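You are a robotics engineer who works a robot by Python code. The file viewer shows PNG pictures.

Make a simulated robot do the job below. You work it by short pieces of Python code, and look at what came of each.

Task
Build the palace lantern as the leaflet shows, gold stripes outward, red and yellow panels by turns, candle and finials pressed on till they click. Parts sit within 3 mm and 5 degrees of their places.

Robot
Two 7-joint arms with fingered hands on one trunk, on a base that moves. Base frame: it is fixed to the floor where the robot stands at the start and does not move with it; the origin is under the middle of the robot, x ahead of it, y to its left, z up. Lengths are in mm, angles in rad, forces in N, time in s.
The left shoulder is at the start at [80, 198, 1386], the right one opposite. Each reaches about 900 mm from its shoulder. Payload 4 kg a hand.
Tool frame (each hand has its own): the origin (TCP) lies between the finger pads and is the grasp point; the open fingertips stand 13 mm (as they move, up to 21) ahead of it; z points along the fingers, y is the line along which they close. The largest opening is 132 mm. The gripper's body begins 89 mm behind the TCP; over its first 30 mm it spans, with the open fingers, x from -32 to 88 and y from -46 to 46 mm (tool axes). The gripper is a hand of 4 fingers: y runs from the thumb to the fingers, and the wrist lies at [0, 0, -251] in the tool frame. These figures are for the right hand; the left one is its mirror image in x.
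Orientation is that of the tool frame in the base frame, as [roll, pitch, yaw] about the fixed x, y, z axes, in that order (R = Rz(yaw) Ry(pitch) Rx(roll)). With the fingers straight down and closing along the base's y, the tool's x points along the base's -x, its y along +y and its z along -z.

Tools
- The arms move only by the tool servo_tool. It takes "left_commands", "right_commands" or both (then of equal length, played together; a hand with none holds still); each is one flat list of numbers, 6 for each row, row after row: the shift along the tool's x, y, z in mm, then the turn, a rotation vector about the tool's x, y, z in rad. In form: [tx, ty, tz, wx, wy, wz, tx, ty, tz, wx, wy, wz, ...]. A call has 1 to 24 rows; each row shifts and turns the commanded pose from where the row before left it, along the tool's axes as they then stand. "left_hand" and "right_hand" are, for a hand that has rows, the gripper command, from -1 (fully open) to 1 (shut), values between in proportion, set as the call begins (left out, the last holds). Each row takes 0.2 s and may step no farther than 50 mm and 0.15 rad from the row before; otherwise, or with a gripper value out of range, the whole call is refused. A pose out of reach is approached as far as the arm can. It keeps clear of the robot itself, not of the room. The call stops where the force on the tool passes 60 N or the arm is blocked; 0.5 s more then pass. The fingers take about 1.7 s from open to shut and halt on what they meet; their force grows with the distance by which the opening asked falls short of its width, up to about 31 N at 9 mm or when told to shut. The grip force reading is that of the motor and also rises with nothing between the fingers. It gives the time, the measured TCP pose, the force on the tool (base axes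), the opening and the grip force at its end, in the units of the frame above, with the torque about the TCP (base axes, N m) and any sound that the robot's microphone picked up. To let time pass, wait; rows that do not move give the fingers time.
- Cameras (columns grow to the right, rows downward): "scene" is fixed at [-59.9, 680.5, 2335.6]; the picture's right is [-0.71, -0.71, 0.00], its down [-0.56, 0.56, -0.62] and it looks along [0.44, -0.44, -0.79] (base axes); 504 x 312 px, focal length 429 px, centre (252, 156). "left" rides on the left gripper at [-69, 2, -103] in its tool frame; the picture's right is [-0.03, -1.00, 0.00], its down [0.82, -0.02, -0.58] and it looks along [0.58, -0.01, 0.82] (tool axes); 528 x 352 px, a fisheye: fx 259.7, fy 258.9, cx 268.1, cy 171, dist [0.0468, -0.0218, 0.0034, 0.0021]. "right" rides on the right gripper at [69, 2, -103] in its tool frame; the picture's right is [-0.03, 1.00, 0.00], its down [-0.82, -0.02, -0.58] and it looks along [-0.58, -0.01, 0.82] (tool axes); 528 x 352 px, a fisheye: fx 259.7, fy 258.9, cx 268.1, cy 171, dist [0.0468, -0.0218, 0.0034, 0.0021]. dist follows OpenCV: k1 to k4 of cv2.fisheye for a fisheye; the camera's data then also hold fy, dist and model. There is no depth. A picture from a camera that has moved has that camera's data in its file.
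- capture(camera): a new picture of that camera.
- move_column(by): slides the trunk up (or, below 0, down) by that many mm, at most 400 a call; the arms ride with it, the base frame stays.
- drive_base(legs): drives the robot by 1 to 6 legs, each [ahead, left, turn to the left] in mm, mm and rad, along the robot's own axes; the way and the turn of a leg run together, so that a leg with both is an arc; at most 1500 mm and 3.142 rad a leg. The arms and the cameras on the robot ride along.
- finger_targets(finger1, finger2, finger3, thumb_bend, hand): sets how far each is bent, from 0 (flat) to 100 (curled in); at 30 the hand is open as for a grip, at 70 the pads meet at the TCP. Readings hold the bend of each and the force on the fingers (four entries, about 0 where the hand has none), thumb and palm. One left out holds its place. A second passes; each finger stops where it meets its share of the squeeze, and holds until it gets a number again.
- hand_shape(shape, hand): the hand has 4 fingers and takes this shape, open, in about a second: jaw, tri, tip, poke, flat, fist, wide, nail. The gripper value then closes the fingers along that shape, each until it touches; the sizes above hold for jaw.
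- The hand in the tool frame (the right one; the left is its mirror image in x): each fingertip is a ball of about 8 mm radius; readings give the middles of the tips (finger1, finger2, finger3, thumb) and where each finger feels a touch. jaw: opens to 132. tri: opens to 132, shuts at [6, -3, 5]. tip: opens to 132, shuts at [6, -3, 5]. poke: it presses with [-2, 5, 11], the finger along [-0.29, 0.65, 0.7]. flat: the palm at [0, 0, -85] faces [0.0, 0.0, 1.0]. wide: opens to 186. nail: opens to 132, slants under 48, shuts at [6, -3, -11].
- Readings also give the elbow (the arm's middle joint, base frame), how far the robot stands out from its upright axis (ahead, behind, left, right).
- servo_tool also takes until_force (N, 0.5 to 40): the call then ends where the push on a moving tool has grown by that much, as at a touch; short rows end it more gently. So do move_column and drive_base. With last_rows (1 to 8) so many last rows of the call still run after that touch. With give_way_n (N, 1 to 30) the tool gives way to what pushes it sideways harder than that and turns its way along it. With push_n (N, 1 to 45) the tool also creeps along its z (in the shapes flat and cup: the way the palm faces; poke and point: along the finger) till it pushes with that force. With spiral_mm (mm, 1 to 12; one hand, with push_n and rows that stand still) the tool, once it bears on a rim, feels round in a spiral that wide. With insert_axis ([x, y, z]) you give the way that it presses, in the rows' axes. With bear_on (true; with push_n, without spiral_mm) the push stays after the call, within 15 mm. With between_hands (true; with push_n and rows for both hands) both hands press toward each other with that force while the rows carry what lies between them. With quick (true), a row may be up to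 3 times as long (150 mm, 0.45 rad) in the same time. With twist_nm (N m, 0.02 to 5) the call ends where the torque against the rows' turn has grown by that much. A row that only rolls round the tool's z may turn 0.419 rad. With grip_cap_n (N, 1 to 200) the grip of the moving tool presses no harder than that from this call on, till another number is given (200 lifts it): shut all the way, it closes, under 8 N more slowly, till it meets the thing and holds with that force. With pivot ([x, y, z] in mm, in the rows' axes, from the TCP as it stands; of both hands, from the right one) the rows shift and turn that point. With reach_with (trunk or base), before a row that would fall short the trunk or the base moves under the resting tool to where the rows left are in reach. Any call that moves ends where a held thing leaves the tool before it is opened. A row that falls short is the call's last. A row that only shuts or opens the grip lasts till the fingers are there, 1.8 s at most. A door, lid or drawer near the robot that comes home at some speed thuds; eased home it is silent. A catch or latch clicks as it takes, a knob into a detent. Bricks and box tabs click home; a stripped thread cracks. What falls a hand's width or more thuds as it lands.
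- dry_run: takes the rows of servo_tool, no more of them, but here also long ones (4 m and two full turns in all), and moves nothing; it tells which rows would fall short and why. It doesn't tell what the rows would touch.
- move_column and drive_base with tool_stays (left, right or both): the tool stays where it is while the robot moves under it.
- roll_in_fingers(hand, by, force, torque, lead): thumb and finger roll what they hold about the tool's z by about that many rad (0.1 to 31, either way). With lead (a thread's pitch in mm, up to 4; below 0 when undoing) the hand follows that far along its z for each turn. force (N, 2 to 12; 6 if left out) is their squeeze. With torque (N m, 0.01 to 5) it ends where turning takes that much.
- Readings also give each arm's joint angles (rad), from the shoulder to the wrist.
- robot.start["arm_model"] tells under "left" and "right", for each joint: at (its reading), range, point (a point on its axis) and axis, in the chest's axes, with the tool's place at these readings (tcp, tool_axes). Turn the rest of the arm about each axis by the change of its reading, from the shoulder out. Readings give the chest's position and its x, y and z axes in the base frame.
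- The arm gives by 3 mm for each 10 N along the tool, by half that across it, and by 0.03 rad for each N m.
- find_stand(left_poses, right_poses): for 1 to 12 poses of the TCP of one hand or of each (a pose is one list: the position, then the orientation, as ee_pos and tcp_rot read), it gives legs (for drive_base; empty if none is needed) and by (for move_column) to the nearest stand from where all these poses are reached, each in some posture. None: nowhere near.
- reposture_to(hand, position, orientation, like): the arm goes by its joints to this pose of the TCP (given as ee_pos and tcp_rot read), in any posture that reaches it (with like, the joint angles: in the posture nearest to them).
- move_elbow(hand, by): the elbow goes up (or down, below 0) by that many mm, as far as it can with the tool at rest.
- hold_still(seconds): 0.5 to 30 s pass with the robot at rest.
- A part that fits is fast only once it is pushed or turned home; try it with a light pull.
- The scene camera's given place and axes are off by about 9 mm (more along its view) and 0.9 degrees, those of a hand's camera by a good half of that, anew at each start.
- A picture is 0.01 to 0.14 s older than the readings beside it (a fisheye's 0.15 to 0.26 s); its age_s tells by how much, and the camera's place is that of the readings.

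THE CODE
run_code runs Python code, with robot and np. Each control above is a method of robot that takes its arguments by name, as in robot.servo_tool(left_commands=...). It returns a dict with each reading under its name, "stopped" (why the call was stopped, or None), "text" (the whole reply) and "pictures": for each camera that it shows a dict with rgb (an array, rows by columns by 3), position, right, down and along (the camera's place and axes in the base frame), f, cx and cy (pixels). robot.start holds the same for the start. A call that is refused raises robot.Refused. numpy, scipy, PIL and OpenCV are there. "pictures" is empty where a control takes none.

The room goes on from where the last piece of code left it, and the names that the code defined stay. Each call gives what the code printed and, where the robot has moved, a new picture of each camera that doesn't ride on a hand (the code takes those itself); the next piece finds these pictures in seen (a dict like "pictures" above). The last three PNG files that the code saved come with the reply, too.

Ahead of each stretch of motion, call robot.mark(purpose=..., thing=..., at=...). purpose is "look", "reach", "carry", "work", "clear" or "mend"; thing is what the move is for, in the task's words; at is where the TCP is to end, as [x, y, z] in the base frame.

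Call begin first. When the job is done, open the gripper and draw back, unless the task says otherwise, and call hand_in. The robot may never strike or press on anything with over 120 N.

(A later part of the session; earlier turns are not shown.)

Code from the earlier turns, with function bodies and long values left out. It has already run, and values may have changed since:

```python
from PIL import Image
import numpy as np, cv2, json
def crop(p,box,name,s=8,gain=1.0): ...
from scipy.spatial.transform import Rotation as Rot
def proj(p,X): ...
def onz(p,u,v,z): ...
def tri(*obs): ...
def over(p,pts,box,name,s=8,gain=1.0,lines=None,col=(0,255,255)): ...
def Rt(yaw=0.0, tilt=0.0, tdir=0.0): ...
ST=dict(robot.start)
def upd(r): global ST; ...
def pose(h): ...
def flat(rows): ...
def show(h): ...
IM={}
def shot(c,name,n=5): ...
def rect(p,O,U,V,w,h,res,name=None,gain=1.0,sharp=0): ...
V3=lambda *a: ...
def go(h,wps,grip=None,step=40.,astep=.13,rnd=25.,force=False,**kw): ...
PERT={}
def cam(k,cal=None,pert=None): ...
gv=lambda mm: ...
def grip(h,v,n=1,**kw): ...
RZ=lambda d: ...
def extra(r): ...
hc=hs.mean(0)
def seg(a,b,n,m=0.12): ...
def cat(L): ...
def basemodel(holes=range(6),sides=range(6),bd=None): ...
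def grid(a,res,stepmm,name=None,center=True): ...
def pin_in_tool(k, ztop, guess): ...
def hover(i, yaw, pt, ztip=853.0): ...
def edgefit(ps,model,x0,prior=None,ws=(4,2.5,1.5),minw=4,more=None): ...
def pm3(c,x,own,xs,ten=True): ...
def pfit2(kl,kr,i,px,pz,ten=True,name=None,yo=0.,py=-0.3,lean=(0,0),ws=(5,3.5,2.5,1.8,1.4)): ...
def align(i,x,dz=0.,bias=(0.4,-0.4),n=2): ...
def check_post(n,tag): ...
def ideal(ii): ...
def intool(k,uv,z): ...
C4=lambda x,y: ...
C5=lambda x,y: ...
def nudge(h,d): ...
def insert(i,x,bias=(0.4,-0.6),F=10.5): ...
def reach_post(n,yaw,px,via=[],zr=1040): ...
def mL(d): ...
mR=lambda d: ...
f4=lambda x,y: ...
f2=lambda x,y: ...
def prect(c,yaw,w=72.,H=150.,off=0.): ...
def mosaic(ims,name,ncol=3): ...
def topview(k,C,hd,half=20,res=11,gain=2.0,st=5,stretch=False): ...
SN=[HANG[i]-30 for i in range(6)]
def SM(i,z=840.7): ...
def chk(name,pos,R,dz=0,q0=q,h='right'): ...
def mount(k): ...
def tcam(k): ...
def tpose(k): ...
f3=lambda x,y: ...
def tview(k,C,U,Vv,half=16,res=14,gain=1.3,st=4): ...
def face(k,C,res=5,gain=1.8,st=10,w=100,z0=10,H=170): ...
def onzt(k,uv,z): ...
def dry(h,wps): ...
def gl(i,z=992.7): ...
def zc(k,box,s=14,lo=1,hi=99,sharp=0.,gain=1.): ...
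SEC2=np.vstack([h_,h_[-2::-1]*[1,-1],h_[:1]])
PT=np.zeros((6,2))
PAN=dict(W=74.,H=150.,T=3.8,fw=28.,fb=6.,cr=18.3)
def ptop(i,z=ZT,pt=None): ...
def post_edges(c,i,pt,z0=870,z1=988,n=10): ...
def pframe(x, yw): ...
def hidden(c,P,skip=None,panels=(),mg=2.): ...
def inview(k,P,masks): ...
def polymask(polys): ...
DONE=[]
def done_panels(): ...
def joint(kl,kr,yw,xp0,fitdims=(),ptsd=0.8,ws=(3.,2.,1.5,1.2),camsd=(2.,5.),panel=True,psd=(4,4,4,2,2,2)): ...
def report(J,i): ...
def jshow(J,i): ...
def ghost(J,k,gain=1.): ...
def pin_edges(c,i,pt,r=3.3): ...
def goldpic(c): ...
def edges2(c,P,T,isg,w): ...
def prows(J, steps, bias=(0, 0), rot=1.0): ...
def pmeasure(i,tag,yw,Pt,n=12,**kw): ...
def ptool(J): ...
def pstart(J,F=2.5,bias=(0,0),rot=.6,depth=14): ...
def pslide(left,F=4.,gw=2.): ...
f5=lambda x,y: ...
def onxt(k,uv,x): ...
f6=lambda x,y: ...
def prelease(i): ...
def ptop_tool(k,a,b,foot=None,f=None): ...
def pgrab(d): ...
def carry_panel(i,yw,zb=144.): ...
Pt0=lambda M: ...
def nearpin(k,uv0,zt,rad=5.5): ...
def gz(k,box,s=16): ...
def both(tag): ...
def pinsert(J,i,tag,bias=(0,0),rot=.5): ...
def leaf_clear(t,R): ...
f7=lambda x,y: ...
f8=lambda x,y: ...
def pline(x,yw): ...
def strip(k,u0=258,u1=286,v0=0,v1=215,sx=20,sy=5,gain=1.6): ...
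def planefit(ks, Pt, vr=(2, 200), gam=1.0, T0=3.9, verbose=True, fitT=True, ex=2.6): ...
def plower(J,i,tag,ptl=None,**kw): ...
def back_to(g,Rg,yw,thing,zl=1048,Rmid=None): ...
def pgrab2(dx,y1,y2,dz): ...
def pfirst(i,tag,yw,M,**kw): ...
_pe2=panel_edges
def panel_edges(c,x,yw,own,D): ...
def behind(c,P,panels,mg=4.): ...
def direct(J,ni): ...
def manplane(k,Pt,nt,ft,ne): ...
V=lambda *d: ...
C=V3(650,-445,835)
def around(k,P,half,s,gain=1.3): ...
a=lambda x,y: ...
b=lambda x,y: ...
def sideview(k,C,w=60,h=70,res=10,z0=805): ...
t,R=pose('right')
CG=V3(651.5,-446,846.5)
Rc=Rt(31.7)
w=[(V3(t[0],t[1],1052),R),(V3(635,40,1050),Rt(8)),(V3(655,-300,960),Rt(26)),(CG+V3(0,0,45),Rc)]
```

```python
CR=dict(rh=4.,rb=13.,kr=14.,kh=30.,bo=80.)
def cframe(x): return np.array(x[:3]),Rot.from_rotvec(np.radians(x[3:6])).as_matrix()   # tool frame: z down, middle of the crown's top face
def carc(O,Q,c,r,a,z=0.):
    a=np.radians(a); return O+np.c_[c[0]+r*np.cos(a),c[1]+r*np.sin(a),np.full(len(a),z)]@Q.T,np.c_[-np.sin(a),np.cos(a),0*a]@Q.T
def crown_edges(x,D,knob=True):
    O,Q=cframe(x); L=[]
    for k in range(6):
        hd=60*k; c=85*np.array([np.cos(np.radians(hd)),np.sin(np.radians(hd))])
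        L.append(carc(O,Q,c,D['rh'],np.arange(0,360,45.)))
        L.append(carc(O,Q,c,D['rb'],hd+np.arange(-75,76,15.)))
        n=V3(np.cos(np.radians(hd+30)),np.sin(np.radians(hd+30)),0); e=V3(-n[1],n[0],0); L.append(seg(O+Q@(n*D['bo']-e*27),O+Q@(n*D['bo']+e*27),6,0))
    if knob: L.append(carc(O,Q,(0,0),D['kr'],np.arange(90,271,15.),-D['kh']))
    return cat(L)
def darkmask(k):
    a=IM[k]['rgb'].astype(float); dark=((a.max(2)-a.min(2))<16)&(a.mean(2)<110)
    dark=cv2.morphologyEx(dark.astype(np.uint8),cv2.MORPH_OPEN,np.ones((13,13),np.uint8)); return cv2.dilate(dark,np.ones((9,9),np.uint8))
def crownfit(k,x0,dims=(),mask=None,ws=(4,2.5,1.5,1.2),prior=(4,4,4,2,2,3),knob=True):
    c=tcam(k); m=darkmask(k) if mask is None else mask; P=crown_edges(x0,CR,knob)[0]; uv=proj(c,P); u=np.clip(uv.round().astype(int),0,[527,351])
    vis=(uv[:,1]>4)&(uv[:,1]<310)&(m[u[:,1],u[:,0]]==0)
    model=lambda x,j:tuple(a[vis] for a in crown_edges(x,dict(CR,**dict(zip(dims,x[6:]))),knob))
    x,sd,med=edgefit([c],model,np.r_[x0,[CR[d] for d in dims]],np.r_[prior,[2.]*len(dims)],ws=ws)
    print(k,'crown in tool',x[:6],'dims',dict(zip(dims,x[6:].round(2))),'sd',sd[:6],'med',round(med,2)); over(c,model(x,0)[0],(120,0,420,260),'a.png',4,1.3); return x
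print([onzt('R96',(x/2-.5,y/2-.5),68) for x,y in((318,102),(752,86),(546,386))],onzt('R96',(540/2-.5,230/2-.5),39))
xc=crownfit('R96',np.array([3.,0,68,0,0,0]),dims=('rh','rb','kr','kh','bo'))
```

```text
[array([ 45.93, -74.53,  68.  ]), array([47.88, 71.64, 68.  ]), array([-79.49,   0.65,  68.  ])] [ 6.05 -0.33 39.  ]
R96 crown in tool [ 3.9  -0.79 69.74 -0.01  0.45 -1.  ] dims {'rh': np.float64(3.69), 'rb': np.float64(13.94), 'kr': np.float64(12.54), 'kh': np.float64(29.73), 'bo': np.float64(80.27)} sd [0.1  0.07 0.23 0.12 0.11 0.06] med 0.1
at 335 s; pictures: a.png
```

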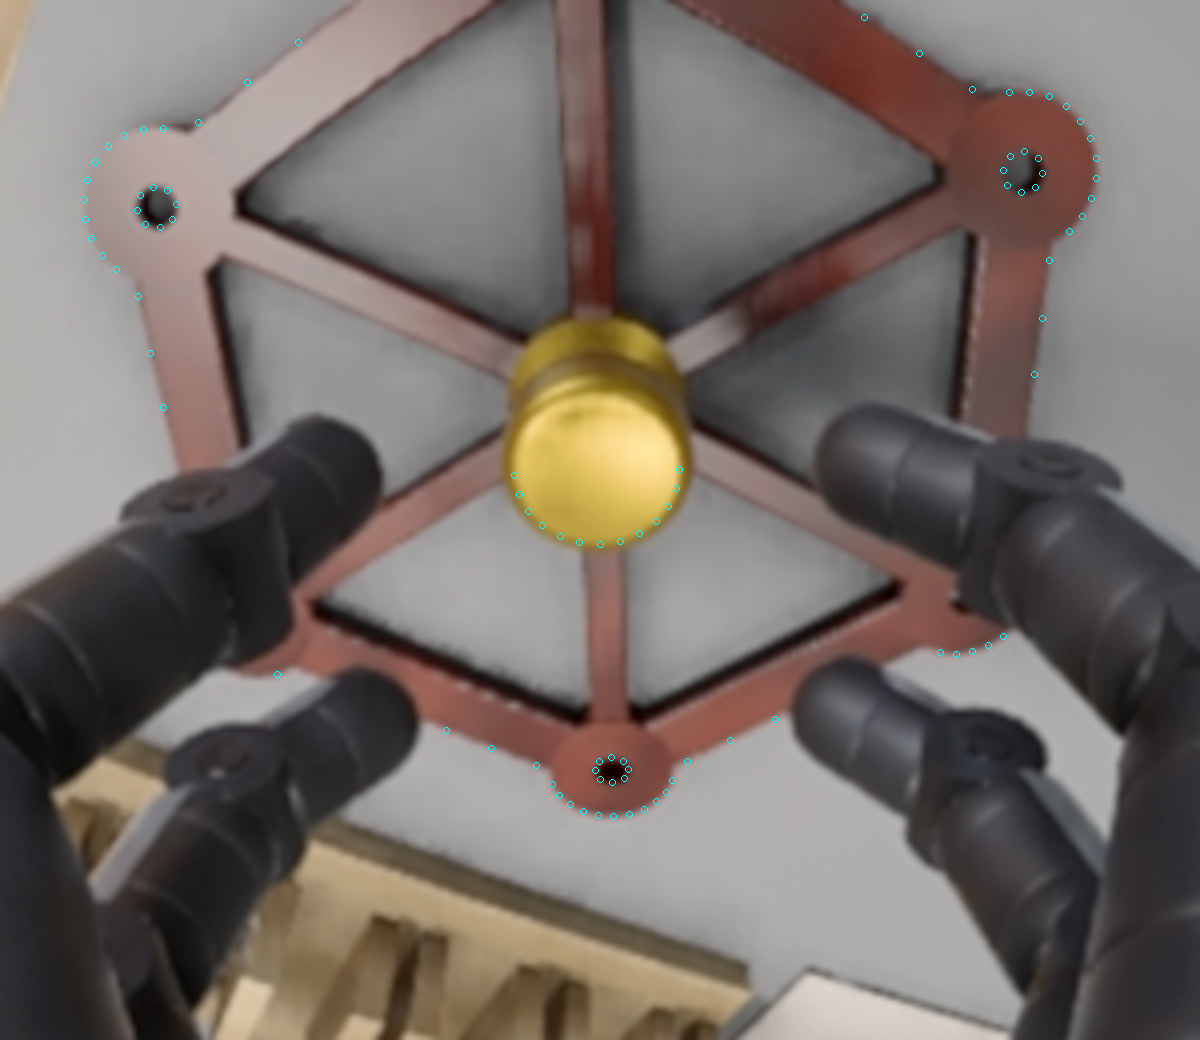

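```python
CR.update(rh=3.7,rb=13.95,kr=12.55,kh=29.7,bo=80.3)
w_=np.radians(-1.)
rows=[[1.8,-.1,8,0,0,w_*.6],[1.2,-.1,15,0,0,w_*.4],[0,0,13,0,0,0],[0,0,6,0,0,0]]
r=upd(robot.servo_tool(right_commands=flat(rows),right_hand=gv(34))); extra(r); show('right'); print(ST['right_finger forces'])
assert max(ST['right_finger forces'])<1.5
r=grip('right',1.0,n=1,grip_cap_n=20)
shot('right','R97',8)
xc=crownfit('R97',np.array([1.,-.6,27.7,0,.4,0]))
```

```text
right pos [ 651.3 -446.6  846.3] rot [3.139, 0.004, -2.571] F [0.7, -0.5, 1.0] T [0.0, 0.0, 0.04] open 35.1 grip 0.1 q [0.586, -0.286, 1.086, 0.74, 2.553, 1.869, -0.103] chest z 1395.4 t 336.6
[0.0, 0.0, 0.1, 0.1, 0.1, 0.0]
{'left_mean force': [-0.05, 0.13, 0.07], 'right_mean force': [0.0, 0.05, 0.07]} []
right pos [ 651.3 -446.1  845.6] rot [3.139, 0.004, -2.571] F [0.1, -0.1, 0.7] T [-0.02, 0.01, -0.02] open 5.8 grip 19.8 q [0.586, -0.29, 1.087, 0.744, 2.553, 1.868, -0.103] chest z 1395.4 t 338.7
 tips [[17.6, 5.8, 3.1], [-17.7, 4.5, 2.5], [-18.0, -7.2, 3.3], [20.2, -6.2, 1.6]] [26.1, 20.8, 24.5, 0.0, 17.3, 0.1] {'right_touch': [[15.3, 3.0, 2.9], [-15.1, 1.9, 3.1], [-15.1, -4.1, 3.0], [15.5, -3.4, 2.7]]}
R97 crown in tool [ 0.93 -2.16 25.46 -0.64  0.68 -0.79] dims {} sd [0.07 0.12 0.08 0.16 0.08 0.06] med 0.16
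at 339 s; pictures: scene, a.png
```

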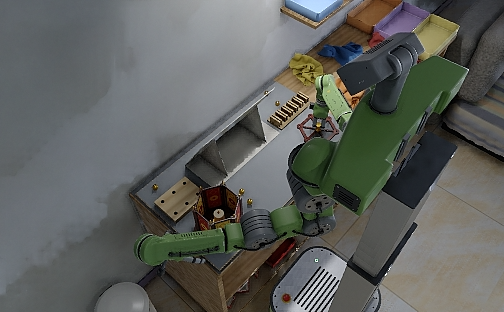

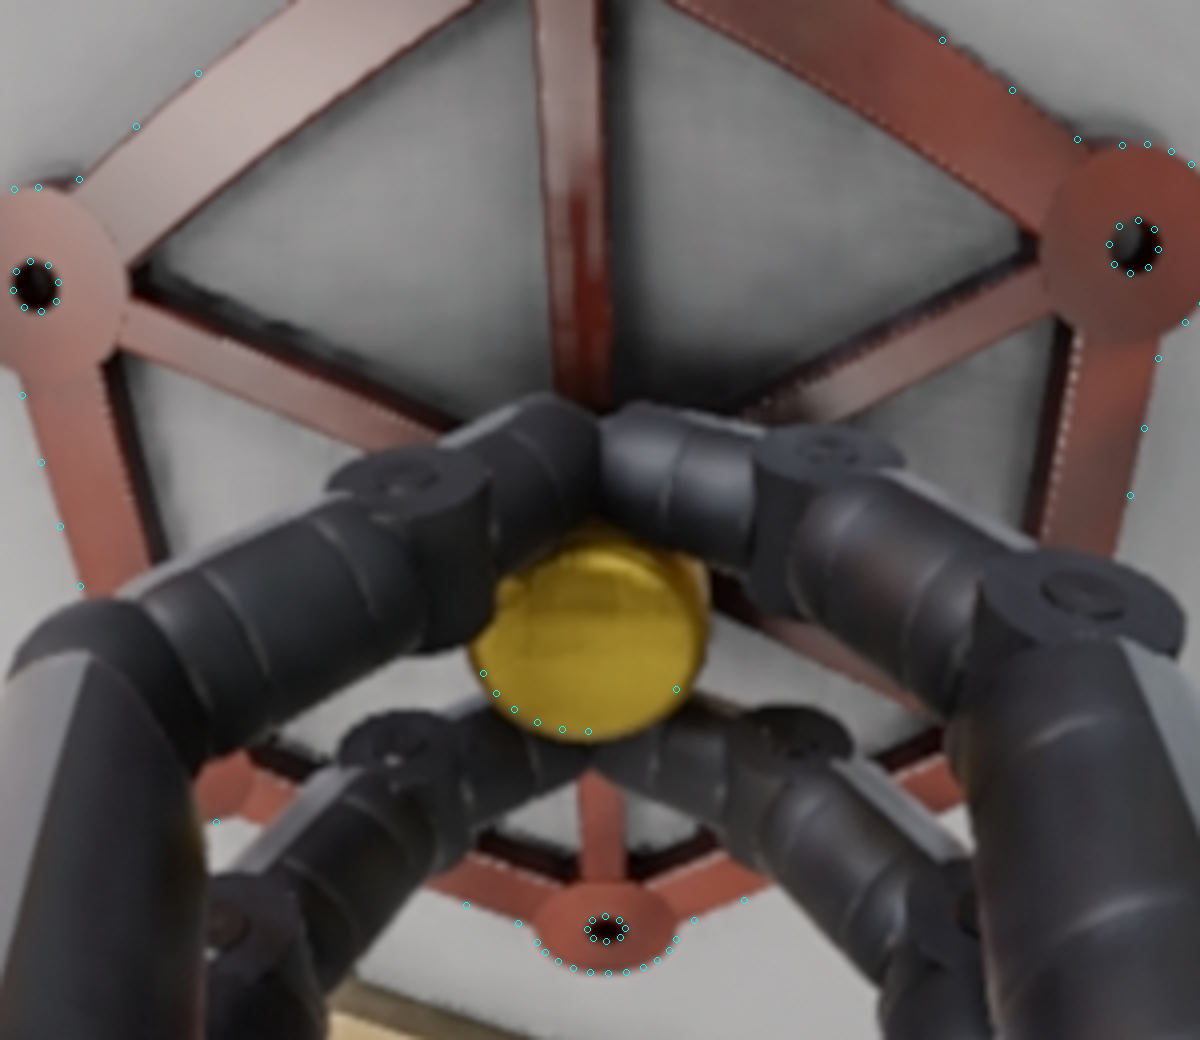

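```python
t,R=pose('right'); Rl=Rt(62.5-0.8); g=V3(603,209.1,1059)-Rl@V3(.9,-2.2,0)
robot.mark(purpose='carry',thing='crown',at=[float(v) for v in g])
w=[(t+V3(0,0,65),R),(V3(652,-250,965),Rt(38)),(V3(645,-60,1050),Rt(50)),(V3(630,20,1072),Rt(56)),(V3(606,185,1069),Rl),(g,Rl)]
go('right',w,step=42,rnd=22)
shot('right','R98',12); shot('left','L98',12)
xc=crownfit('R98',xc[:6])
over(cam('R98'),None,(80,0,460,280),'b.png',3,1.4,ideal(range(6))); over(cam('L98'),None,(170,150,390,330),'c.png',5,1.5,ideal(range(6)))
```

```text
right pos [ 600.3  209.8 1060.9] rot [-3.141, 0.0, -2.062] F [0.2, 0.4, -0.3] T [0.01, -0.02, 0.04] open 5.8 grip 20.2 q [-0.911, 0.48, 0.876, 0.545, 2.206, 2.435, 0.548] chest z 1398.9 t 343.7
 err [-1.19 -1.14  1.9 ] [-0.02 -0.03  0.16]
R98 crown in tool [ 0.99 -2.55 25.73 -2.33 -0.27 -0.97] dims {} sd [0.07 0.14 0.12 0.22 0.12 0.08] med 0.15
at 344 s; pictures: scene, a.png, b.png, c.png
```

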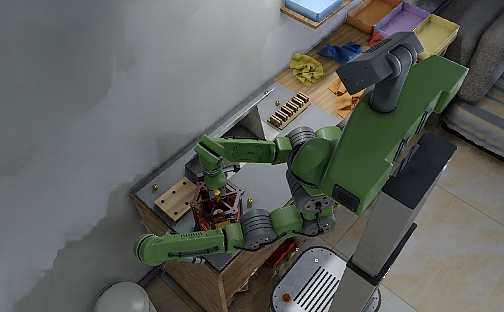

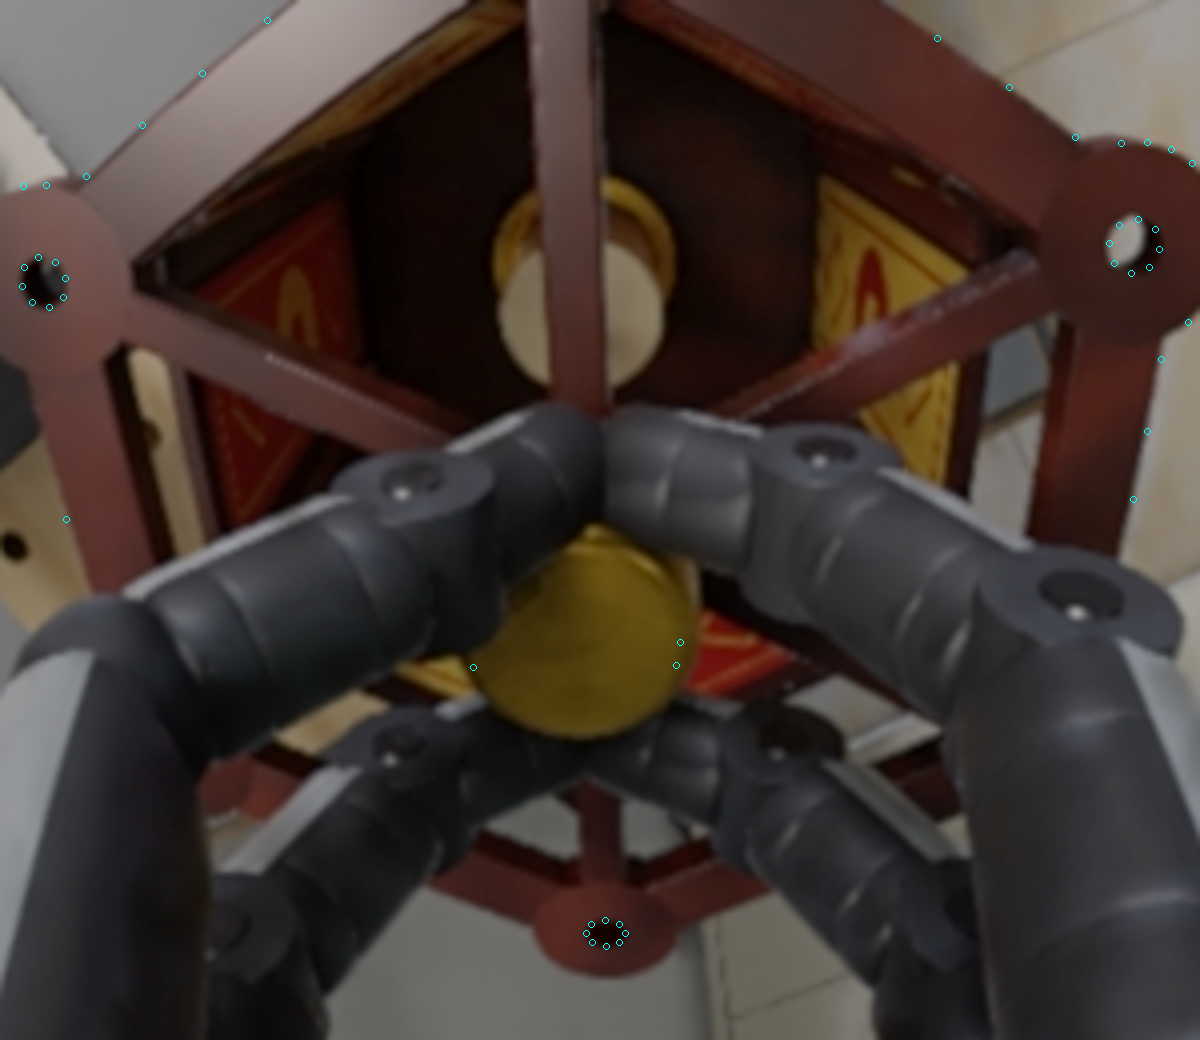

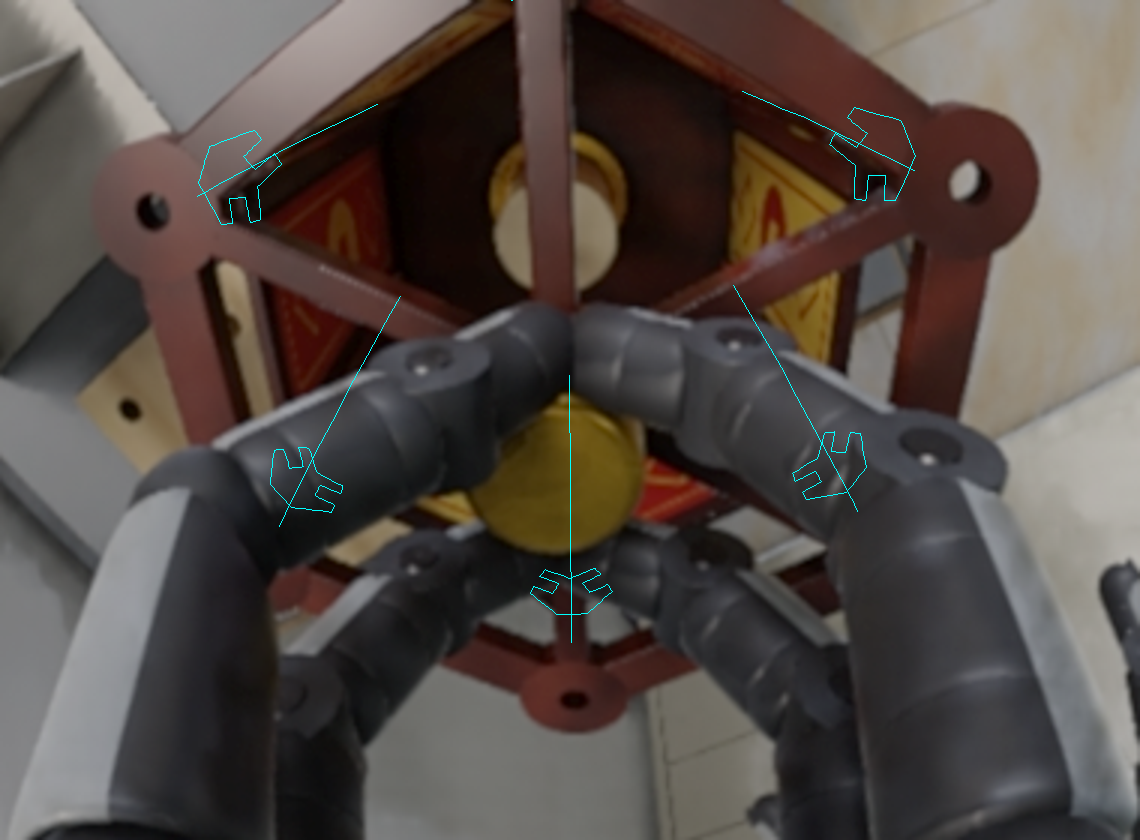

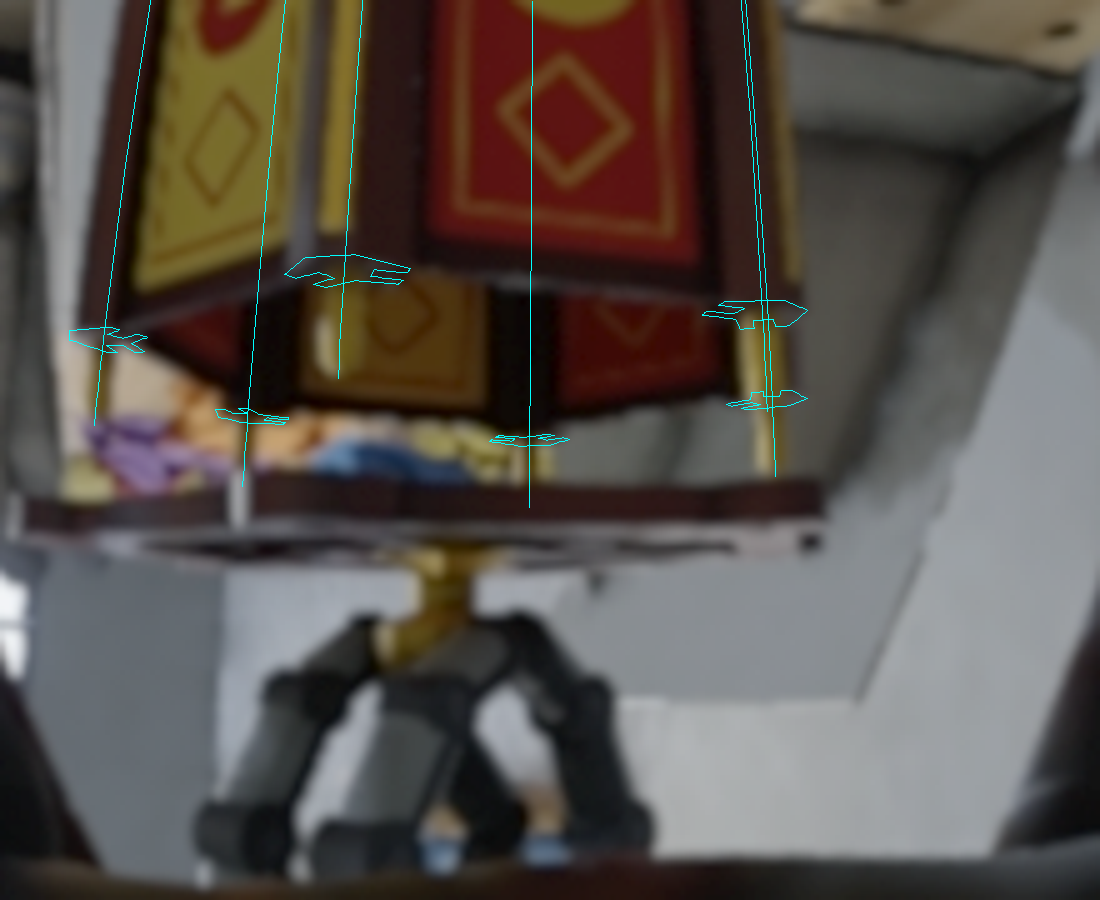

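```python
import inspect
crop(cam('R98'),(0,0,528,352),'a.png',2,1.2); crop(cam('L98'),(0,0,528,352),'b.png',2,1.2)
```

```text
at 344 s; pictures: a.png, b.png
```

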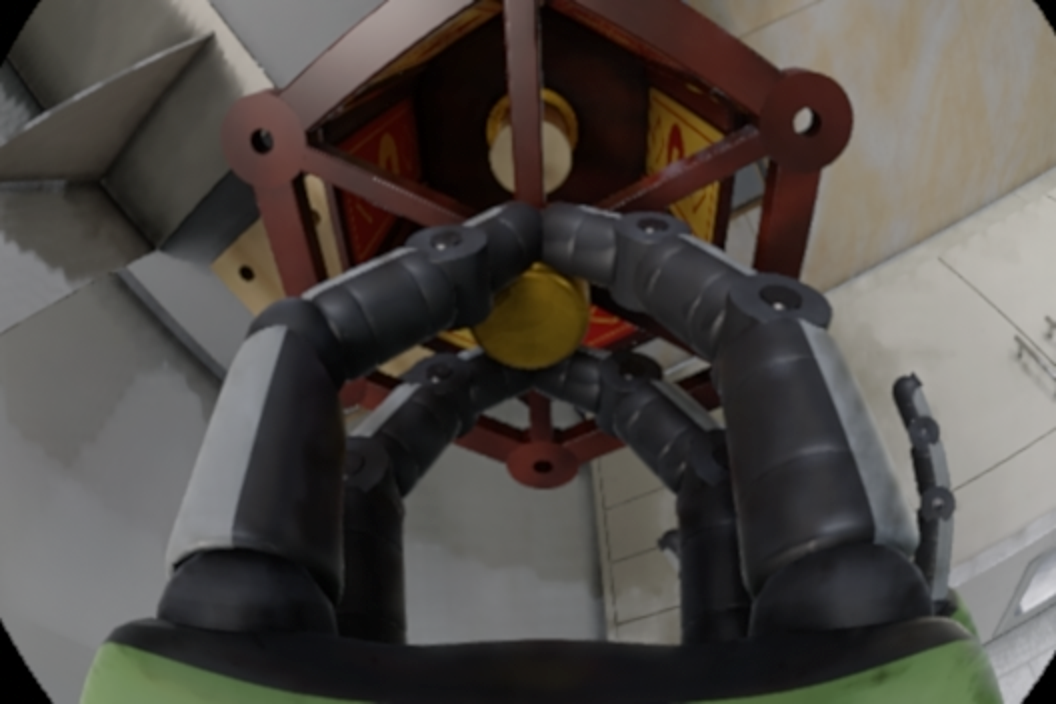

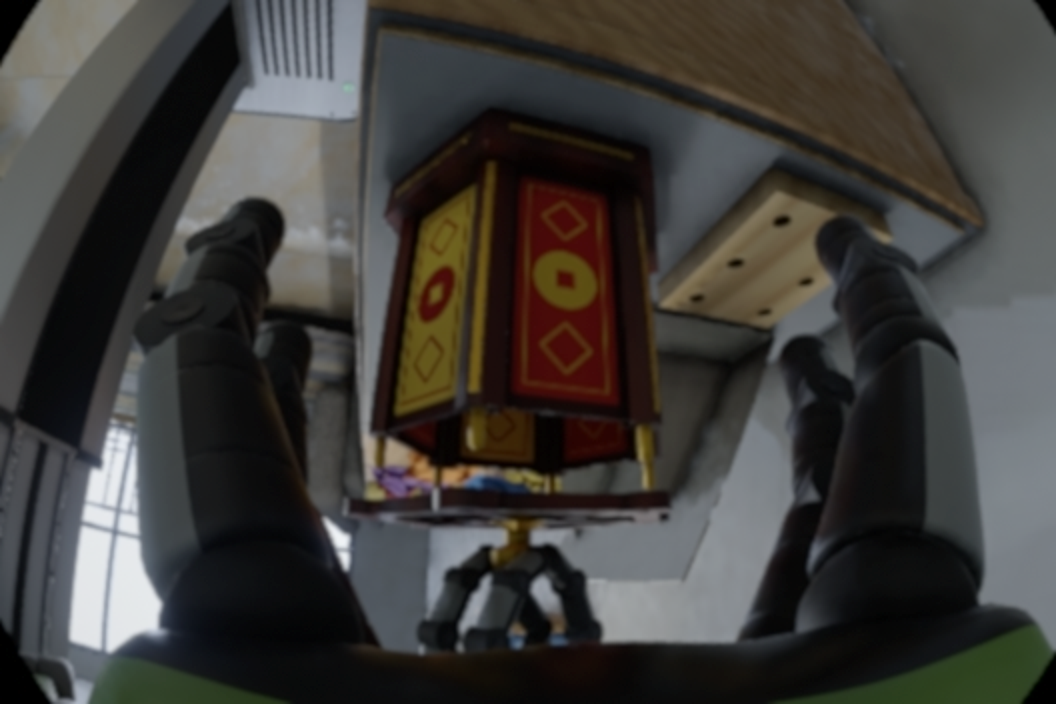

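```python
print(cam('L98')['position'],cam('L94')['position'],PERT['L94'],PERT['R94'],PERT['R93'],PERT['R92'])
print(IM['L98']['position'],IM['L94']['position'])
print(PT)
PERT['L98']=PERT['L94'].copy(); PERT['R98']=PERT['R94'].copy()
print(tpose('R98'),pose('right'))
cl=cam('L98'); cr=cam('R98')
P=np.concatenate([basemodel((),range(6))[0]]+[pin_edges(cl,i,PT)[0] for i in range(6)]+[post_edges(cl,i,PT)[0] for i in range(6)])
t,R=tpose('R98'); Pc=crown_edges(xc,CR)[0]@R.T+t
over(cl,np.r_[P,Pc],(160,40,350,290),'a.png',5,1.8)
crop(cl,(160,180,350,290),'b.png',7,1.8)
crop(cr,(100,0,440,180),'c.png',4,1.6)
```

```text
[ 508.77  501.67 1065.3 ] [ 507.02  503.87 1066.72] [-2.15  1.2   1.33 -0.   -0.    0.01] [ 2.3  -2.79  1.75  0.01  0.01 -0.  ] [ 2.57 -1.47  3.74  0.01  0.01  0.  ] [ 2.61 -2.45  2.86  0.01  0.01  0.  ]
[ 511.3  506.6 1059.9] [ 511.7  507.6 1060. ]
[[-0.21 -0.1 ]
 [ 0.11  0.11]
 [ 0.02 -0.13]
 [-0.27  0.6 ]
 [ 0.06 -0.25]
 [-0.17 -0.36]]
(array([ 601.24,  207.01, 1063.27]), array([[-0.47, -0.88, -0.01],
       [-0.88,  0.47,  0.01],
       [-0.  ,  0.01, -1.  ]])) (array([ 600.3,  209.8, 1060.9]), array([[-0.47, -0.88,  0.  ],
       [-0.88,  0.47, -0.  ],
       [-0.  , -0.  , -1.  ]]))
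at 344 s; pictures: a.png, b.png, c.png
```

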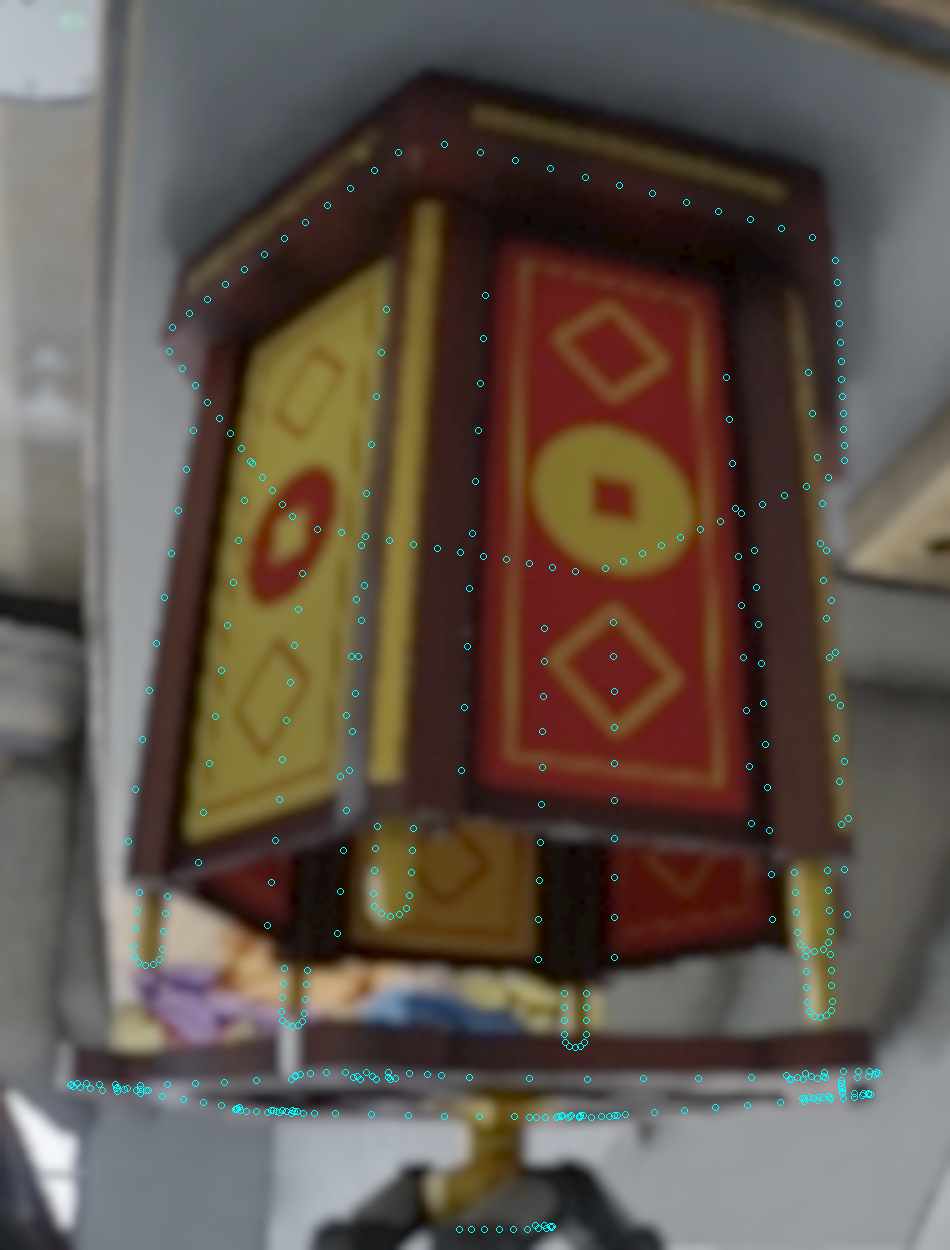

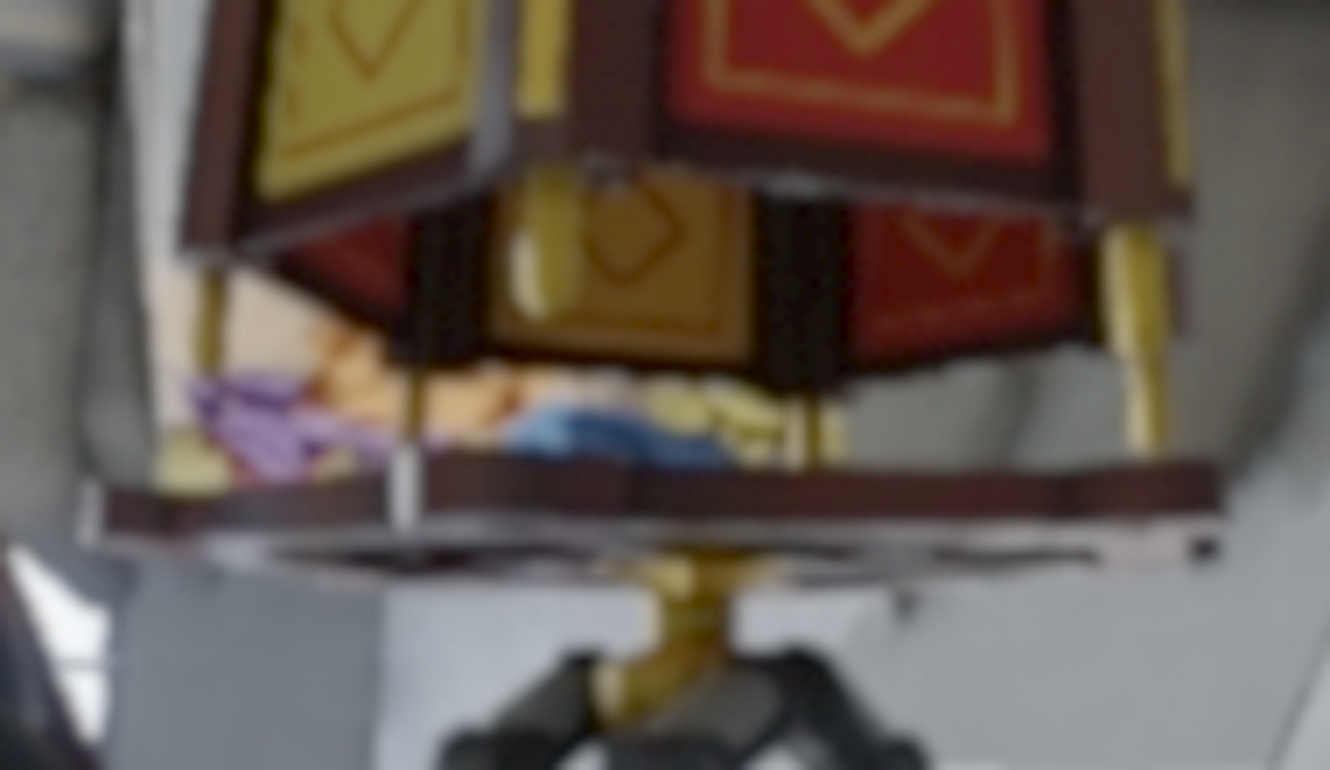

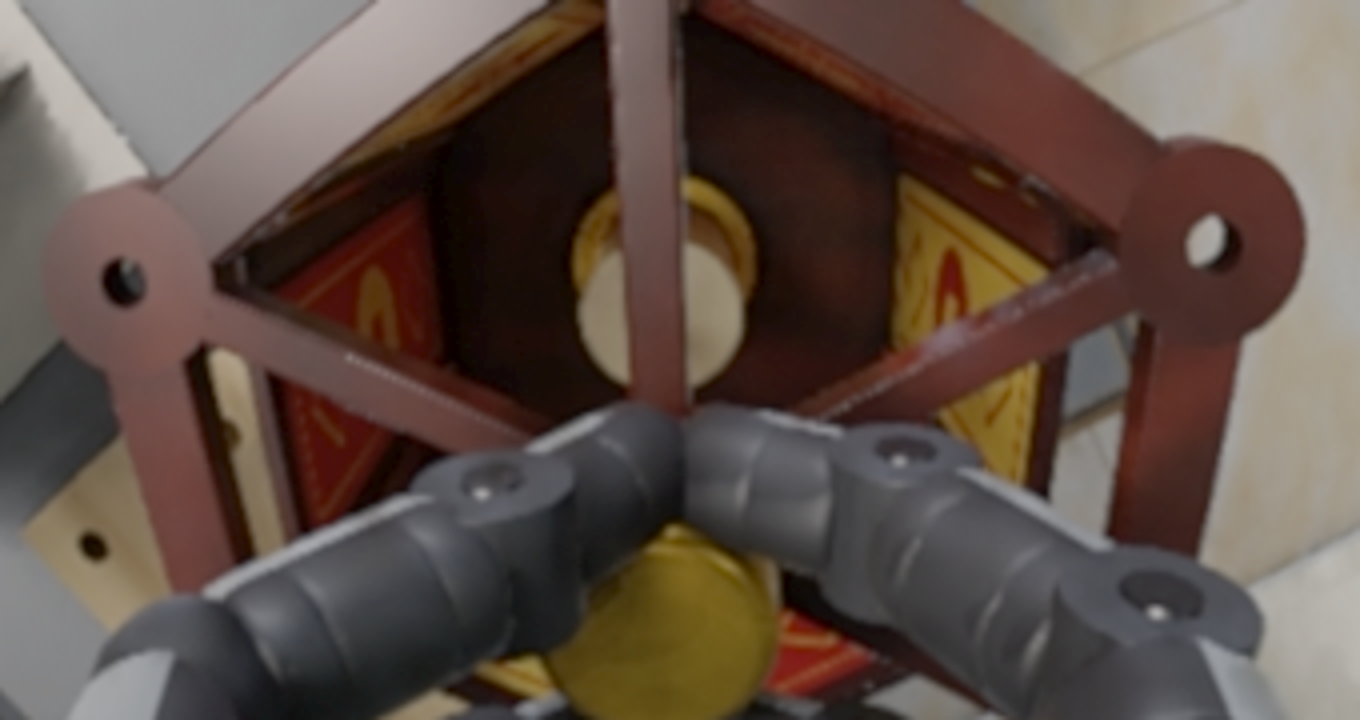

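```python
ims=[]
for k in ['R94','R92','R90','R83','R76','R66']:
    c=cam(k); print(k,c['position'],tpose(k)[0])
    a=(255*(c['rgb']/255.)**(1/1.4)).astype(np.uint8); ims.append(a[:300,60:480])
Image.fromarray(np.concatenate([np.concatenate(ims[:3],1),np.concatenate(ims[3:],1)],0)).save('a.png')
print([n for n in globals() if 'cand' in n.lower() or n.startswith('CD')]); print(PAN,DONE); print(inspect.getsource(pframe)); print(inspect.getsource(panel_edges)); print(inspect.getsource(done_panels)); print(SEC2)
```

```text
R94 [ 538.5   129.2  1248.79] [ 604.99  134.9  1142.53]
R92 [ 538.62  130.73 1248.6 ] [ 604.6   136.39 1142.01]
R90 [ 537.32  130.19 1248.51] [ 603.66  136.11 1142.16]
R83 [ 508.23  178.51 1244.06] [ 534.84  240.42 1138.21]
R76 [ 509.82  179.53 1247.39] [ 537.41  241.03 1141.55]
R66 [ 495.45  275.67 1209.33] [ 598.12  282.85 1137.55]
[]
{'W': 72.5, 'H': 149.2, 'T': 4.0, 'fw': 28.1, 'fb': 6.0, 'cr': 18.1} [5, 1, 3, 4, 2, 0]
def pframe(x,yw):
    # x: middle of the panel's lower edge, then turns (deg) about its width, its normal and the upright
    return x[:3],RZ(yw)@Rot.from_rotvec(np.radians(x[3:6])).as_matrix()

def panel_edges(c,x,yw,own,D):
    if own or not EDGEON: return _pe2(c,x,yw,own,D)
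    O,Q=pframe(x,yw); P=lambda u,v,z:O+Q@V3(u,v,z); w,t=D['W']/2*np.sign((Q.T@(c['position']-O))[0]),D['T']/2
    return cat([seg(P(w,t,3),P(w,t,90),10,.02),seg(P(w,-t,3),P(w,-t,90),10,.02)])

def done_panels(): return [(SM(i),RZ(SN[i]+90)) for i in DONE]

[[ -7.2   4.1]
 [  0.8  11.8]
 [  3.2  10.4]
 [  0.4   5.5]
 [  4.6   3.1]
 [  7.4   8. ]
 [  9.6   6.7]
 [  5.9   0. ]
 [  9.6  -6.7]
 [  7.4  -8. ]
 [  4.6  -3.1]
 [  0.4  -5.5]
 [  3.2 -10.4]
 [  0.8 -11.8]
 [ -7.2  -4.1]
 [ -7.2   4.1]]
at 344 s; pictures: a.png
```

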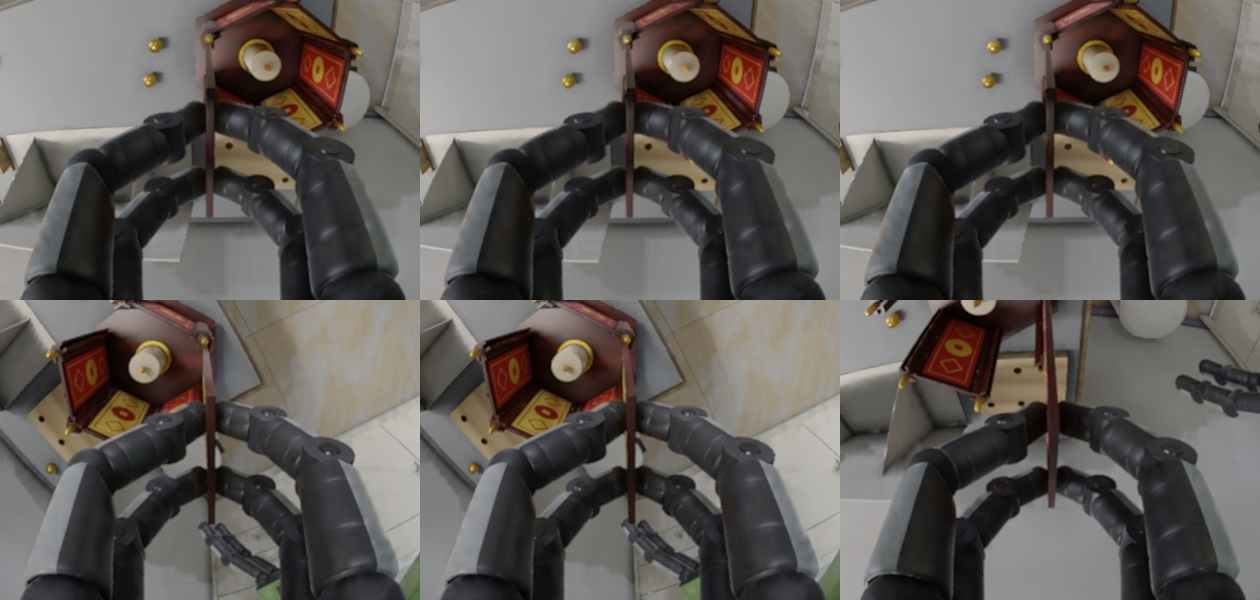

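```python
KS=['R94','R92','R90','R83','R76','R87','R88','R81','R82']
cs=[cam(k) for k in KS]
def circ(c,r,a):
    a=np.radians(a); return np.c_[c[0]+r*np.cos(a),c[1]+r*np.sin(a),np.full(len(a),c[2])],np.c_[-np.sin(a),np.cos(a),0*a]
def candle_edges(c,x):
    v=c['position']-V3(x[0],x[1],0); hd=np.degrees(np.arctan2(v[1],v[0]))
    return cat([circ(x[:3],x[3],np.arange(0,360,15.)),circ(x[4:7],x[7],hd+np.arange(-100,101,10.))])
x0=np.array([hc[0],hc[1],925,17,hc[0],hc[1],848,25.])
ims=[]
for k in ['R94','R83']:
    c=cam(k); uv=proj(c,V3(hc[0],hc[1],890)[None])[0].astype(int)
    ims.append(np.array(over(c,candle_edges(c,x0)[0],(uv[0]-35,uv[1]-35,uv[0]+35,uv[1]+35),None,9,1.3)))
Image.fromarray(np.concatenate(ims,1)).save('a.png')
```

```text
at 344 s; pictures: a.png
```

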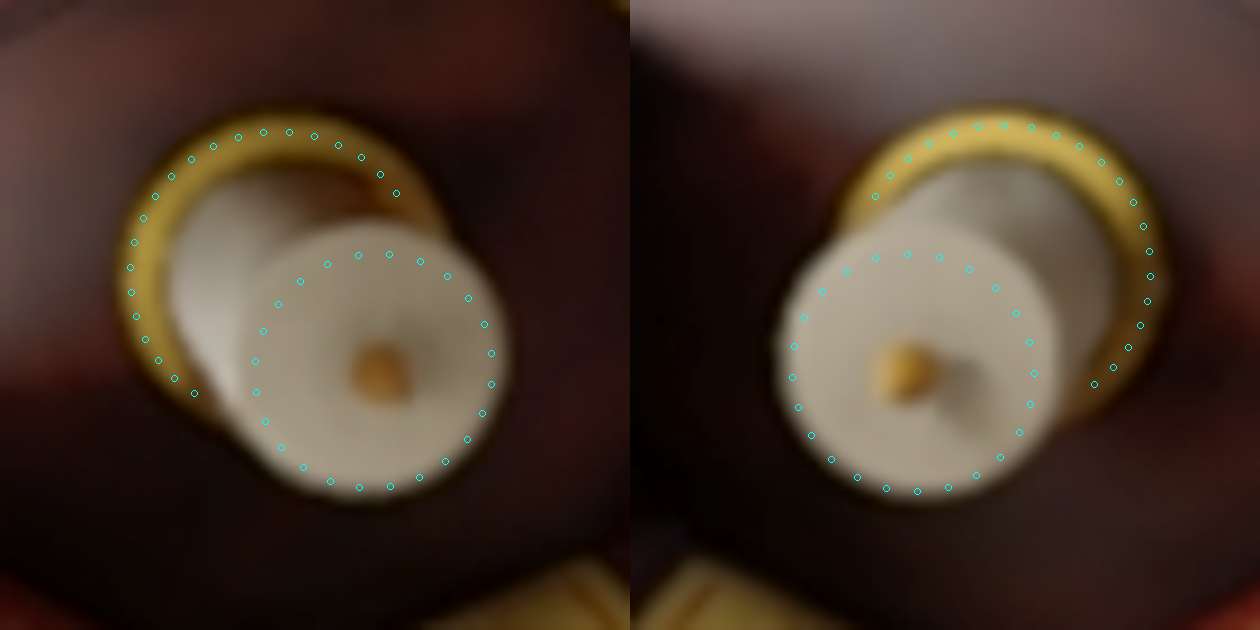

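```python
def candle_edges(c,x):
    v=c['position']-V3(hc[0],hc[1],0); hd=np.degrees(np.arctan2(v[1],v[0]))
    return cat([circ(x[:3],x[3],hd+180+np.arange(-100,101,10.)),circ(x[4:7],x[7],hd+np.arange(-100,101,10.))])
x0=np.array([hc[0],hc[1],915,20,hc[0],hc[1],845,28.])
xk,sd,med=edgefit(cs,lambda x,i:candle_edges(cs[i],x),x0,np.array([2,2,10,3,1,1,3,3.]),ws=(3,2,1.5,1.2))
print(xk,sd,med)
ims=[]
for k in ['R94','R83','R98']:
    c=cam(k); uv=proj(c,V3(hc[0],hc[1],890)[None])[0].astype(int)
    ims.append(np.array(over(c,candle_edges(c,xk)[0],(uv[0]-35,uv[1]-35,uv[0]+35,uv[1]+35),None,7,1.3)))
Image.fromarray(np.concatenate(ims,1)).save('a.png')
# panel prints
def print_edges(i,c,d=(0,0,0)):
    O,Q=SM(i),RZ(SN[i]+90); sg=np.sign((Q.T@(c['position']-O))[1]); P=lambda u,z:O+Q@V3(u,sg*2,z)
    w=PAN['fw']; return cat([seg(P(-w,6),P(-w,143),16,.03),seg(P(w,6),P(w,143),16,.03),seg(P(-w,6),P(w,6),8,.1),seg(P(-w,143),P(w,143),8,.1)])
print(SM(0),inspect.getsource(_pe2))
cr=cam('R98'); t,R=tpose('R98')
P=np.concatenate([print_edges(i,cr)[0] for i in range(6)]+[candle_edges(cr,xk)[0]]+[crown_edges(xc,CR)[0]@R.T+t])
over(cr,P,(100,0,440,250),'b.png',4,1.6)
```

```text
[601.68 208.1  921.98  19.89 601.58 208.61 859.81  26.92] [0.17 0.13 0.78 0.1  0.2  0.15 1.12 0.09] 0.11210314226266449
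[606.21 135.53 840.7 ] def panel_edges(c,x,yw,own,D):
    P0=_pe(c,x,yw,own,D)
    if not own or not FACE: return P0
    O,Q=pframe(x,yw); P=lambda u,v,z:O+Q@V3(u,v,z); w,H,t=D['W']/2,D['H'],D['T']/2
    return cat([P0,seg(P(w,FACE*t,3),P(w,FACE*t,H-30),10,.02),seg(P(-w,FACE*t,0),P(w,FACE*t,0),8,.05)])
at 344 s; pictures: a.png, b.png
```

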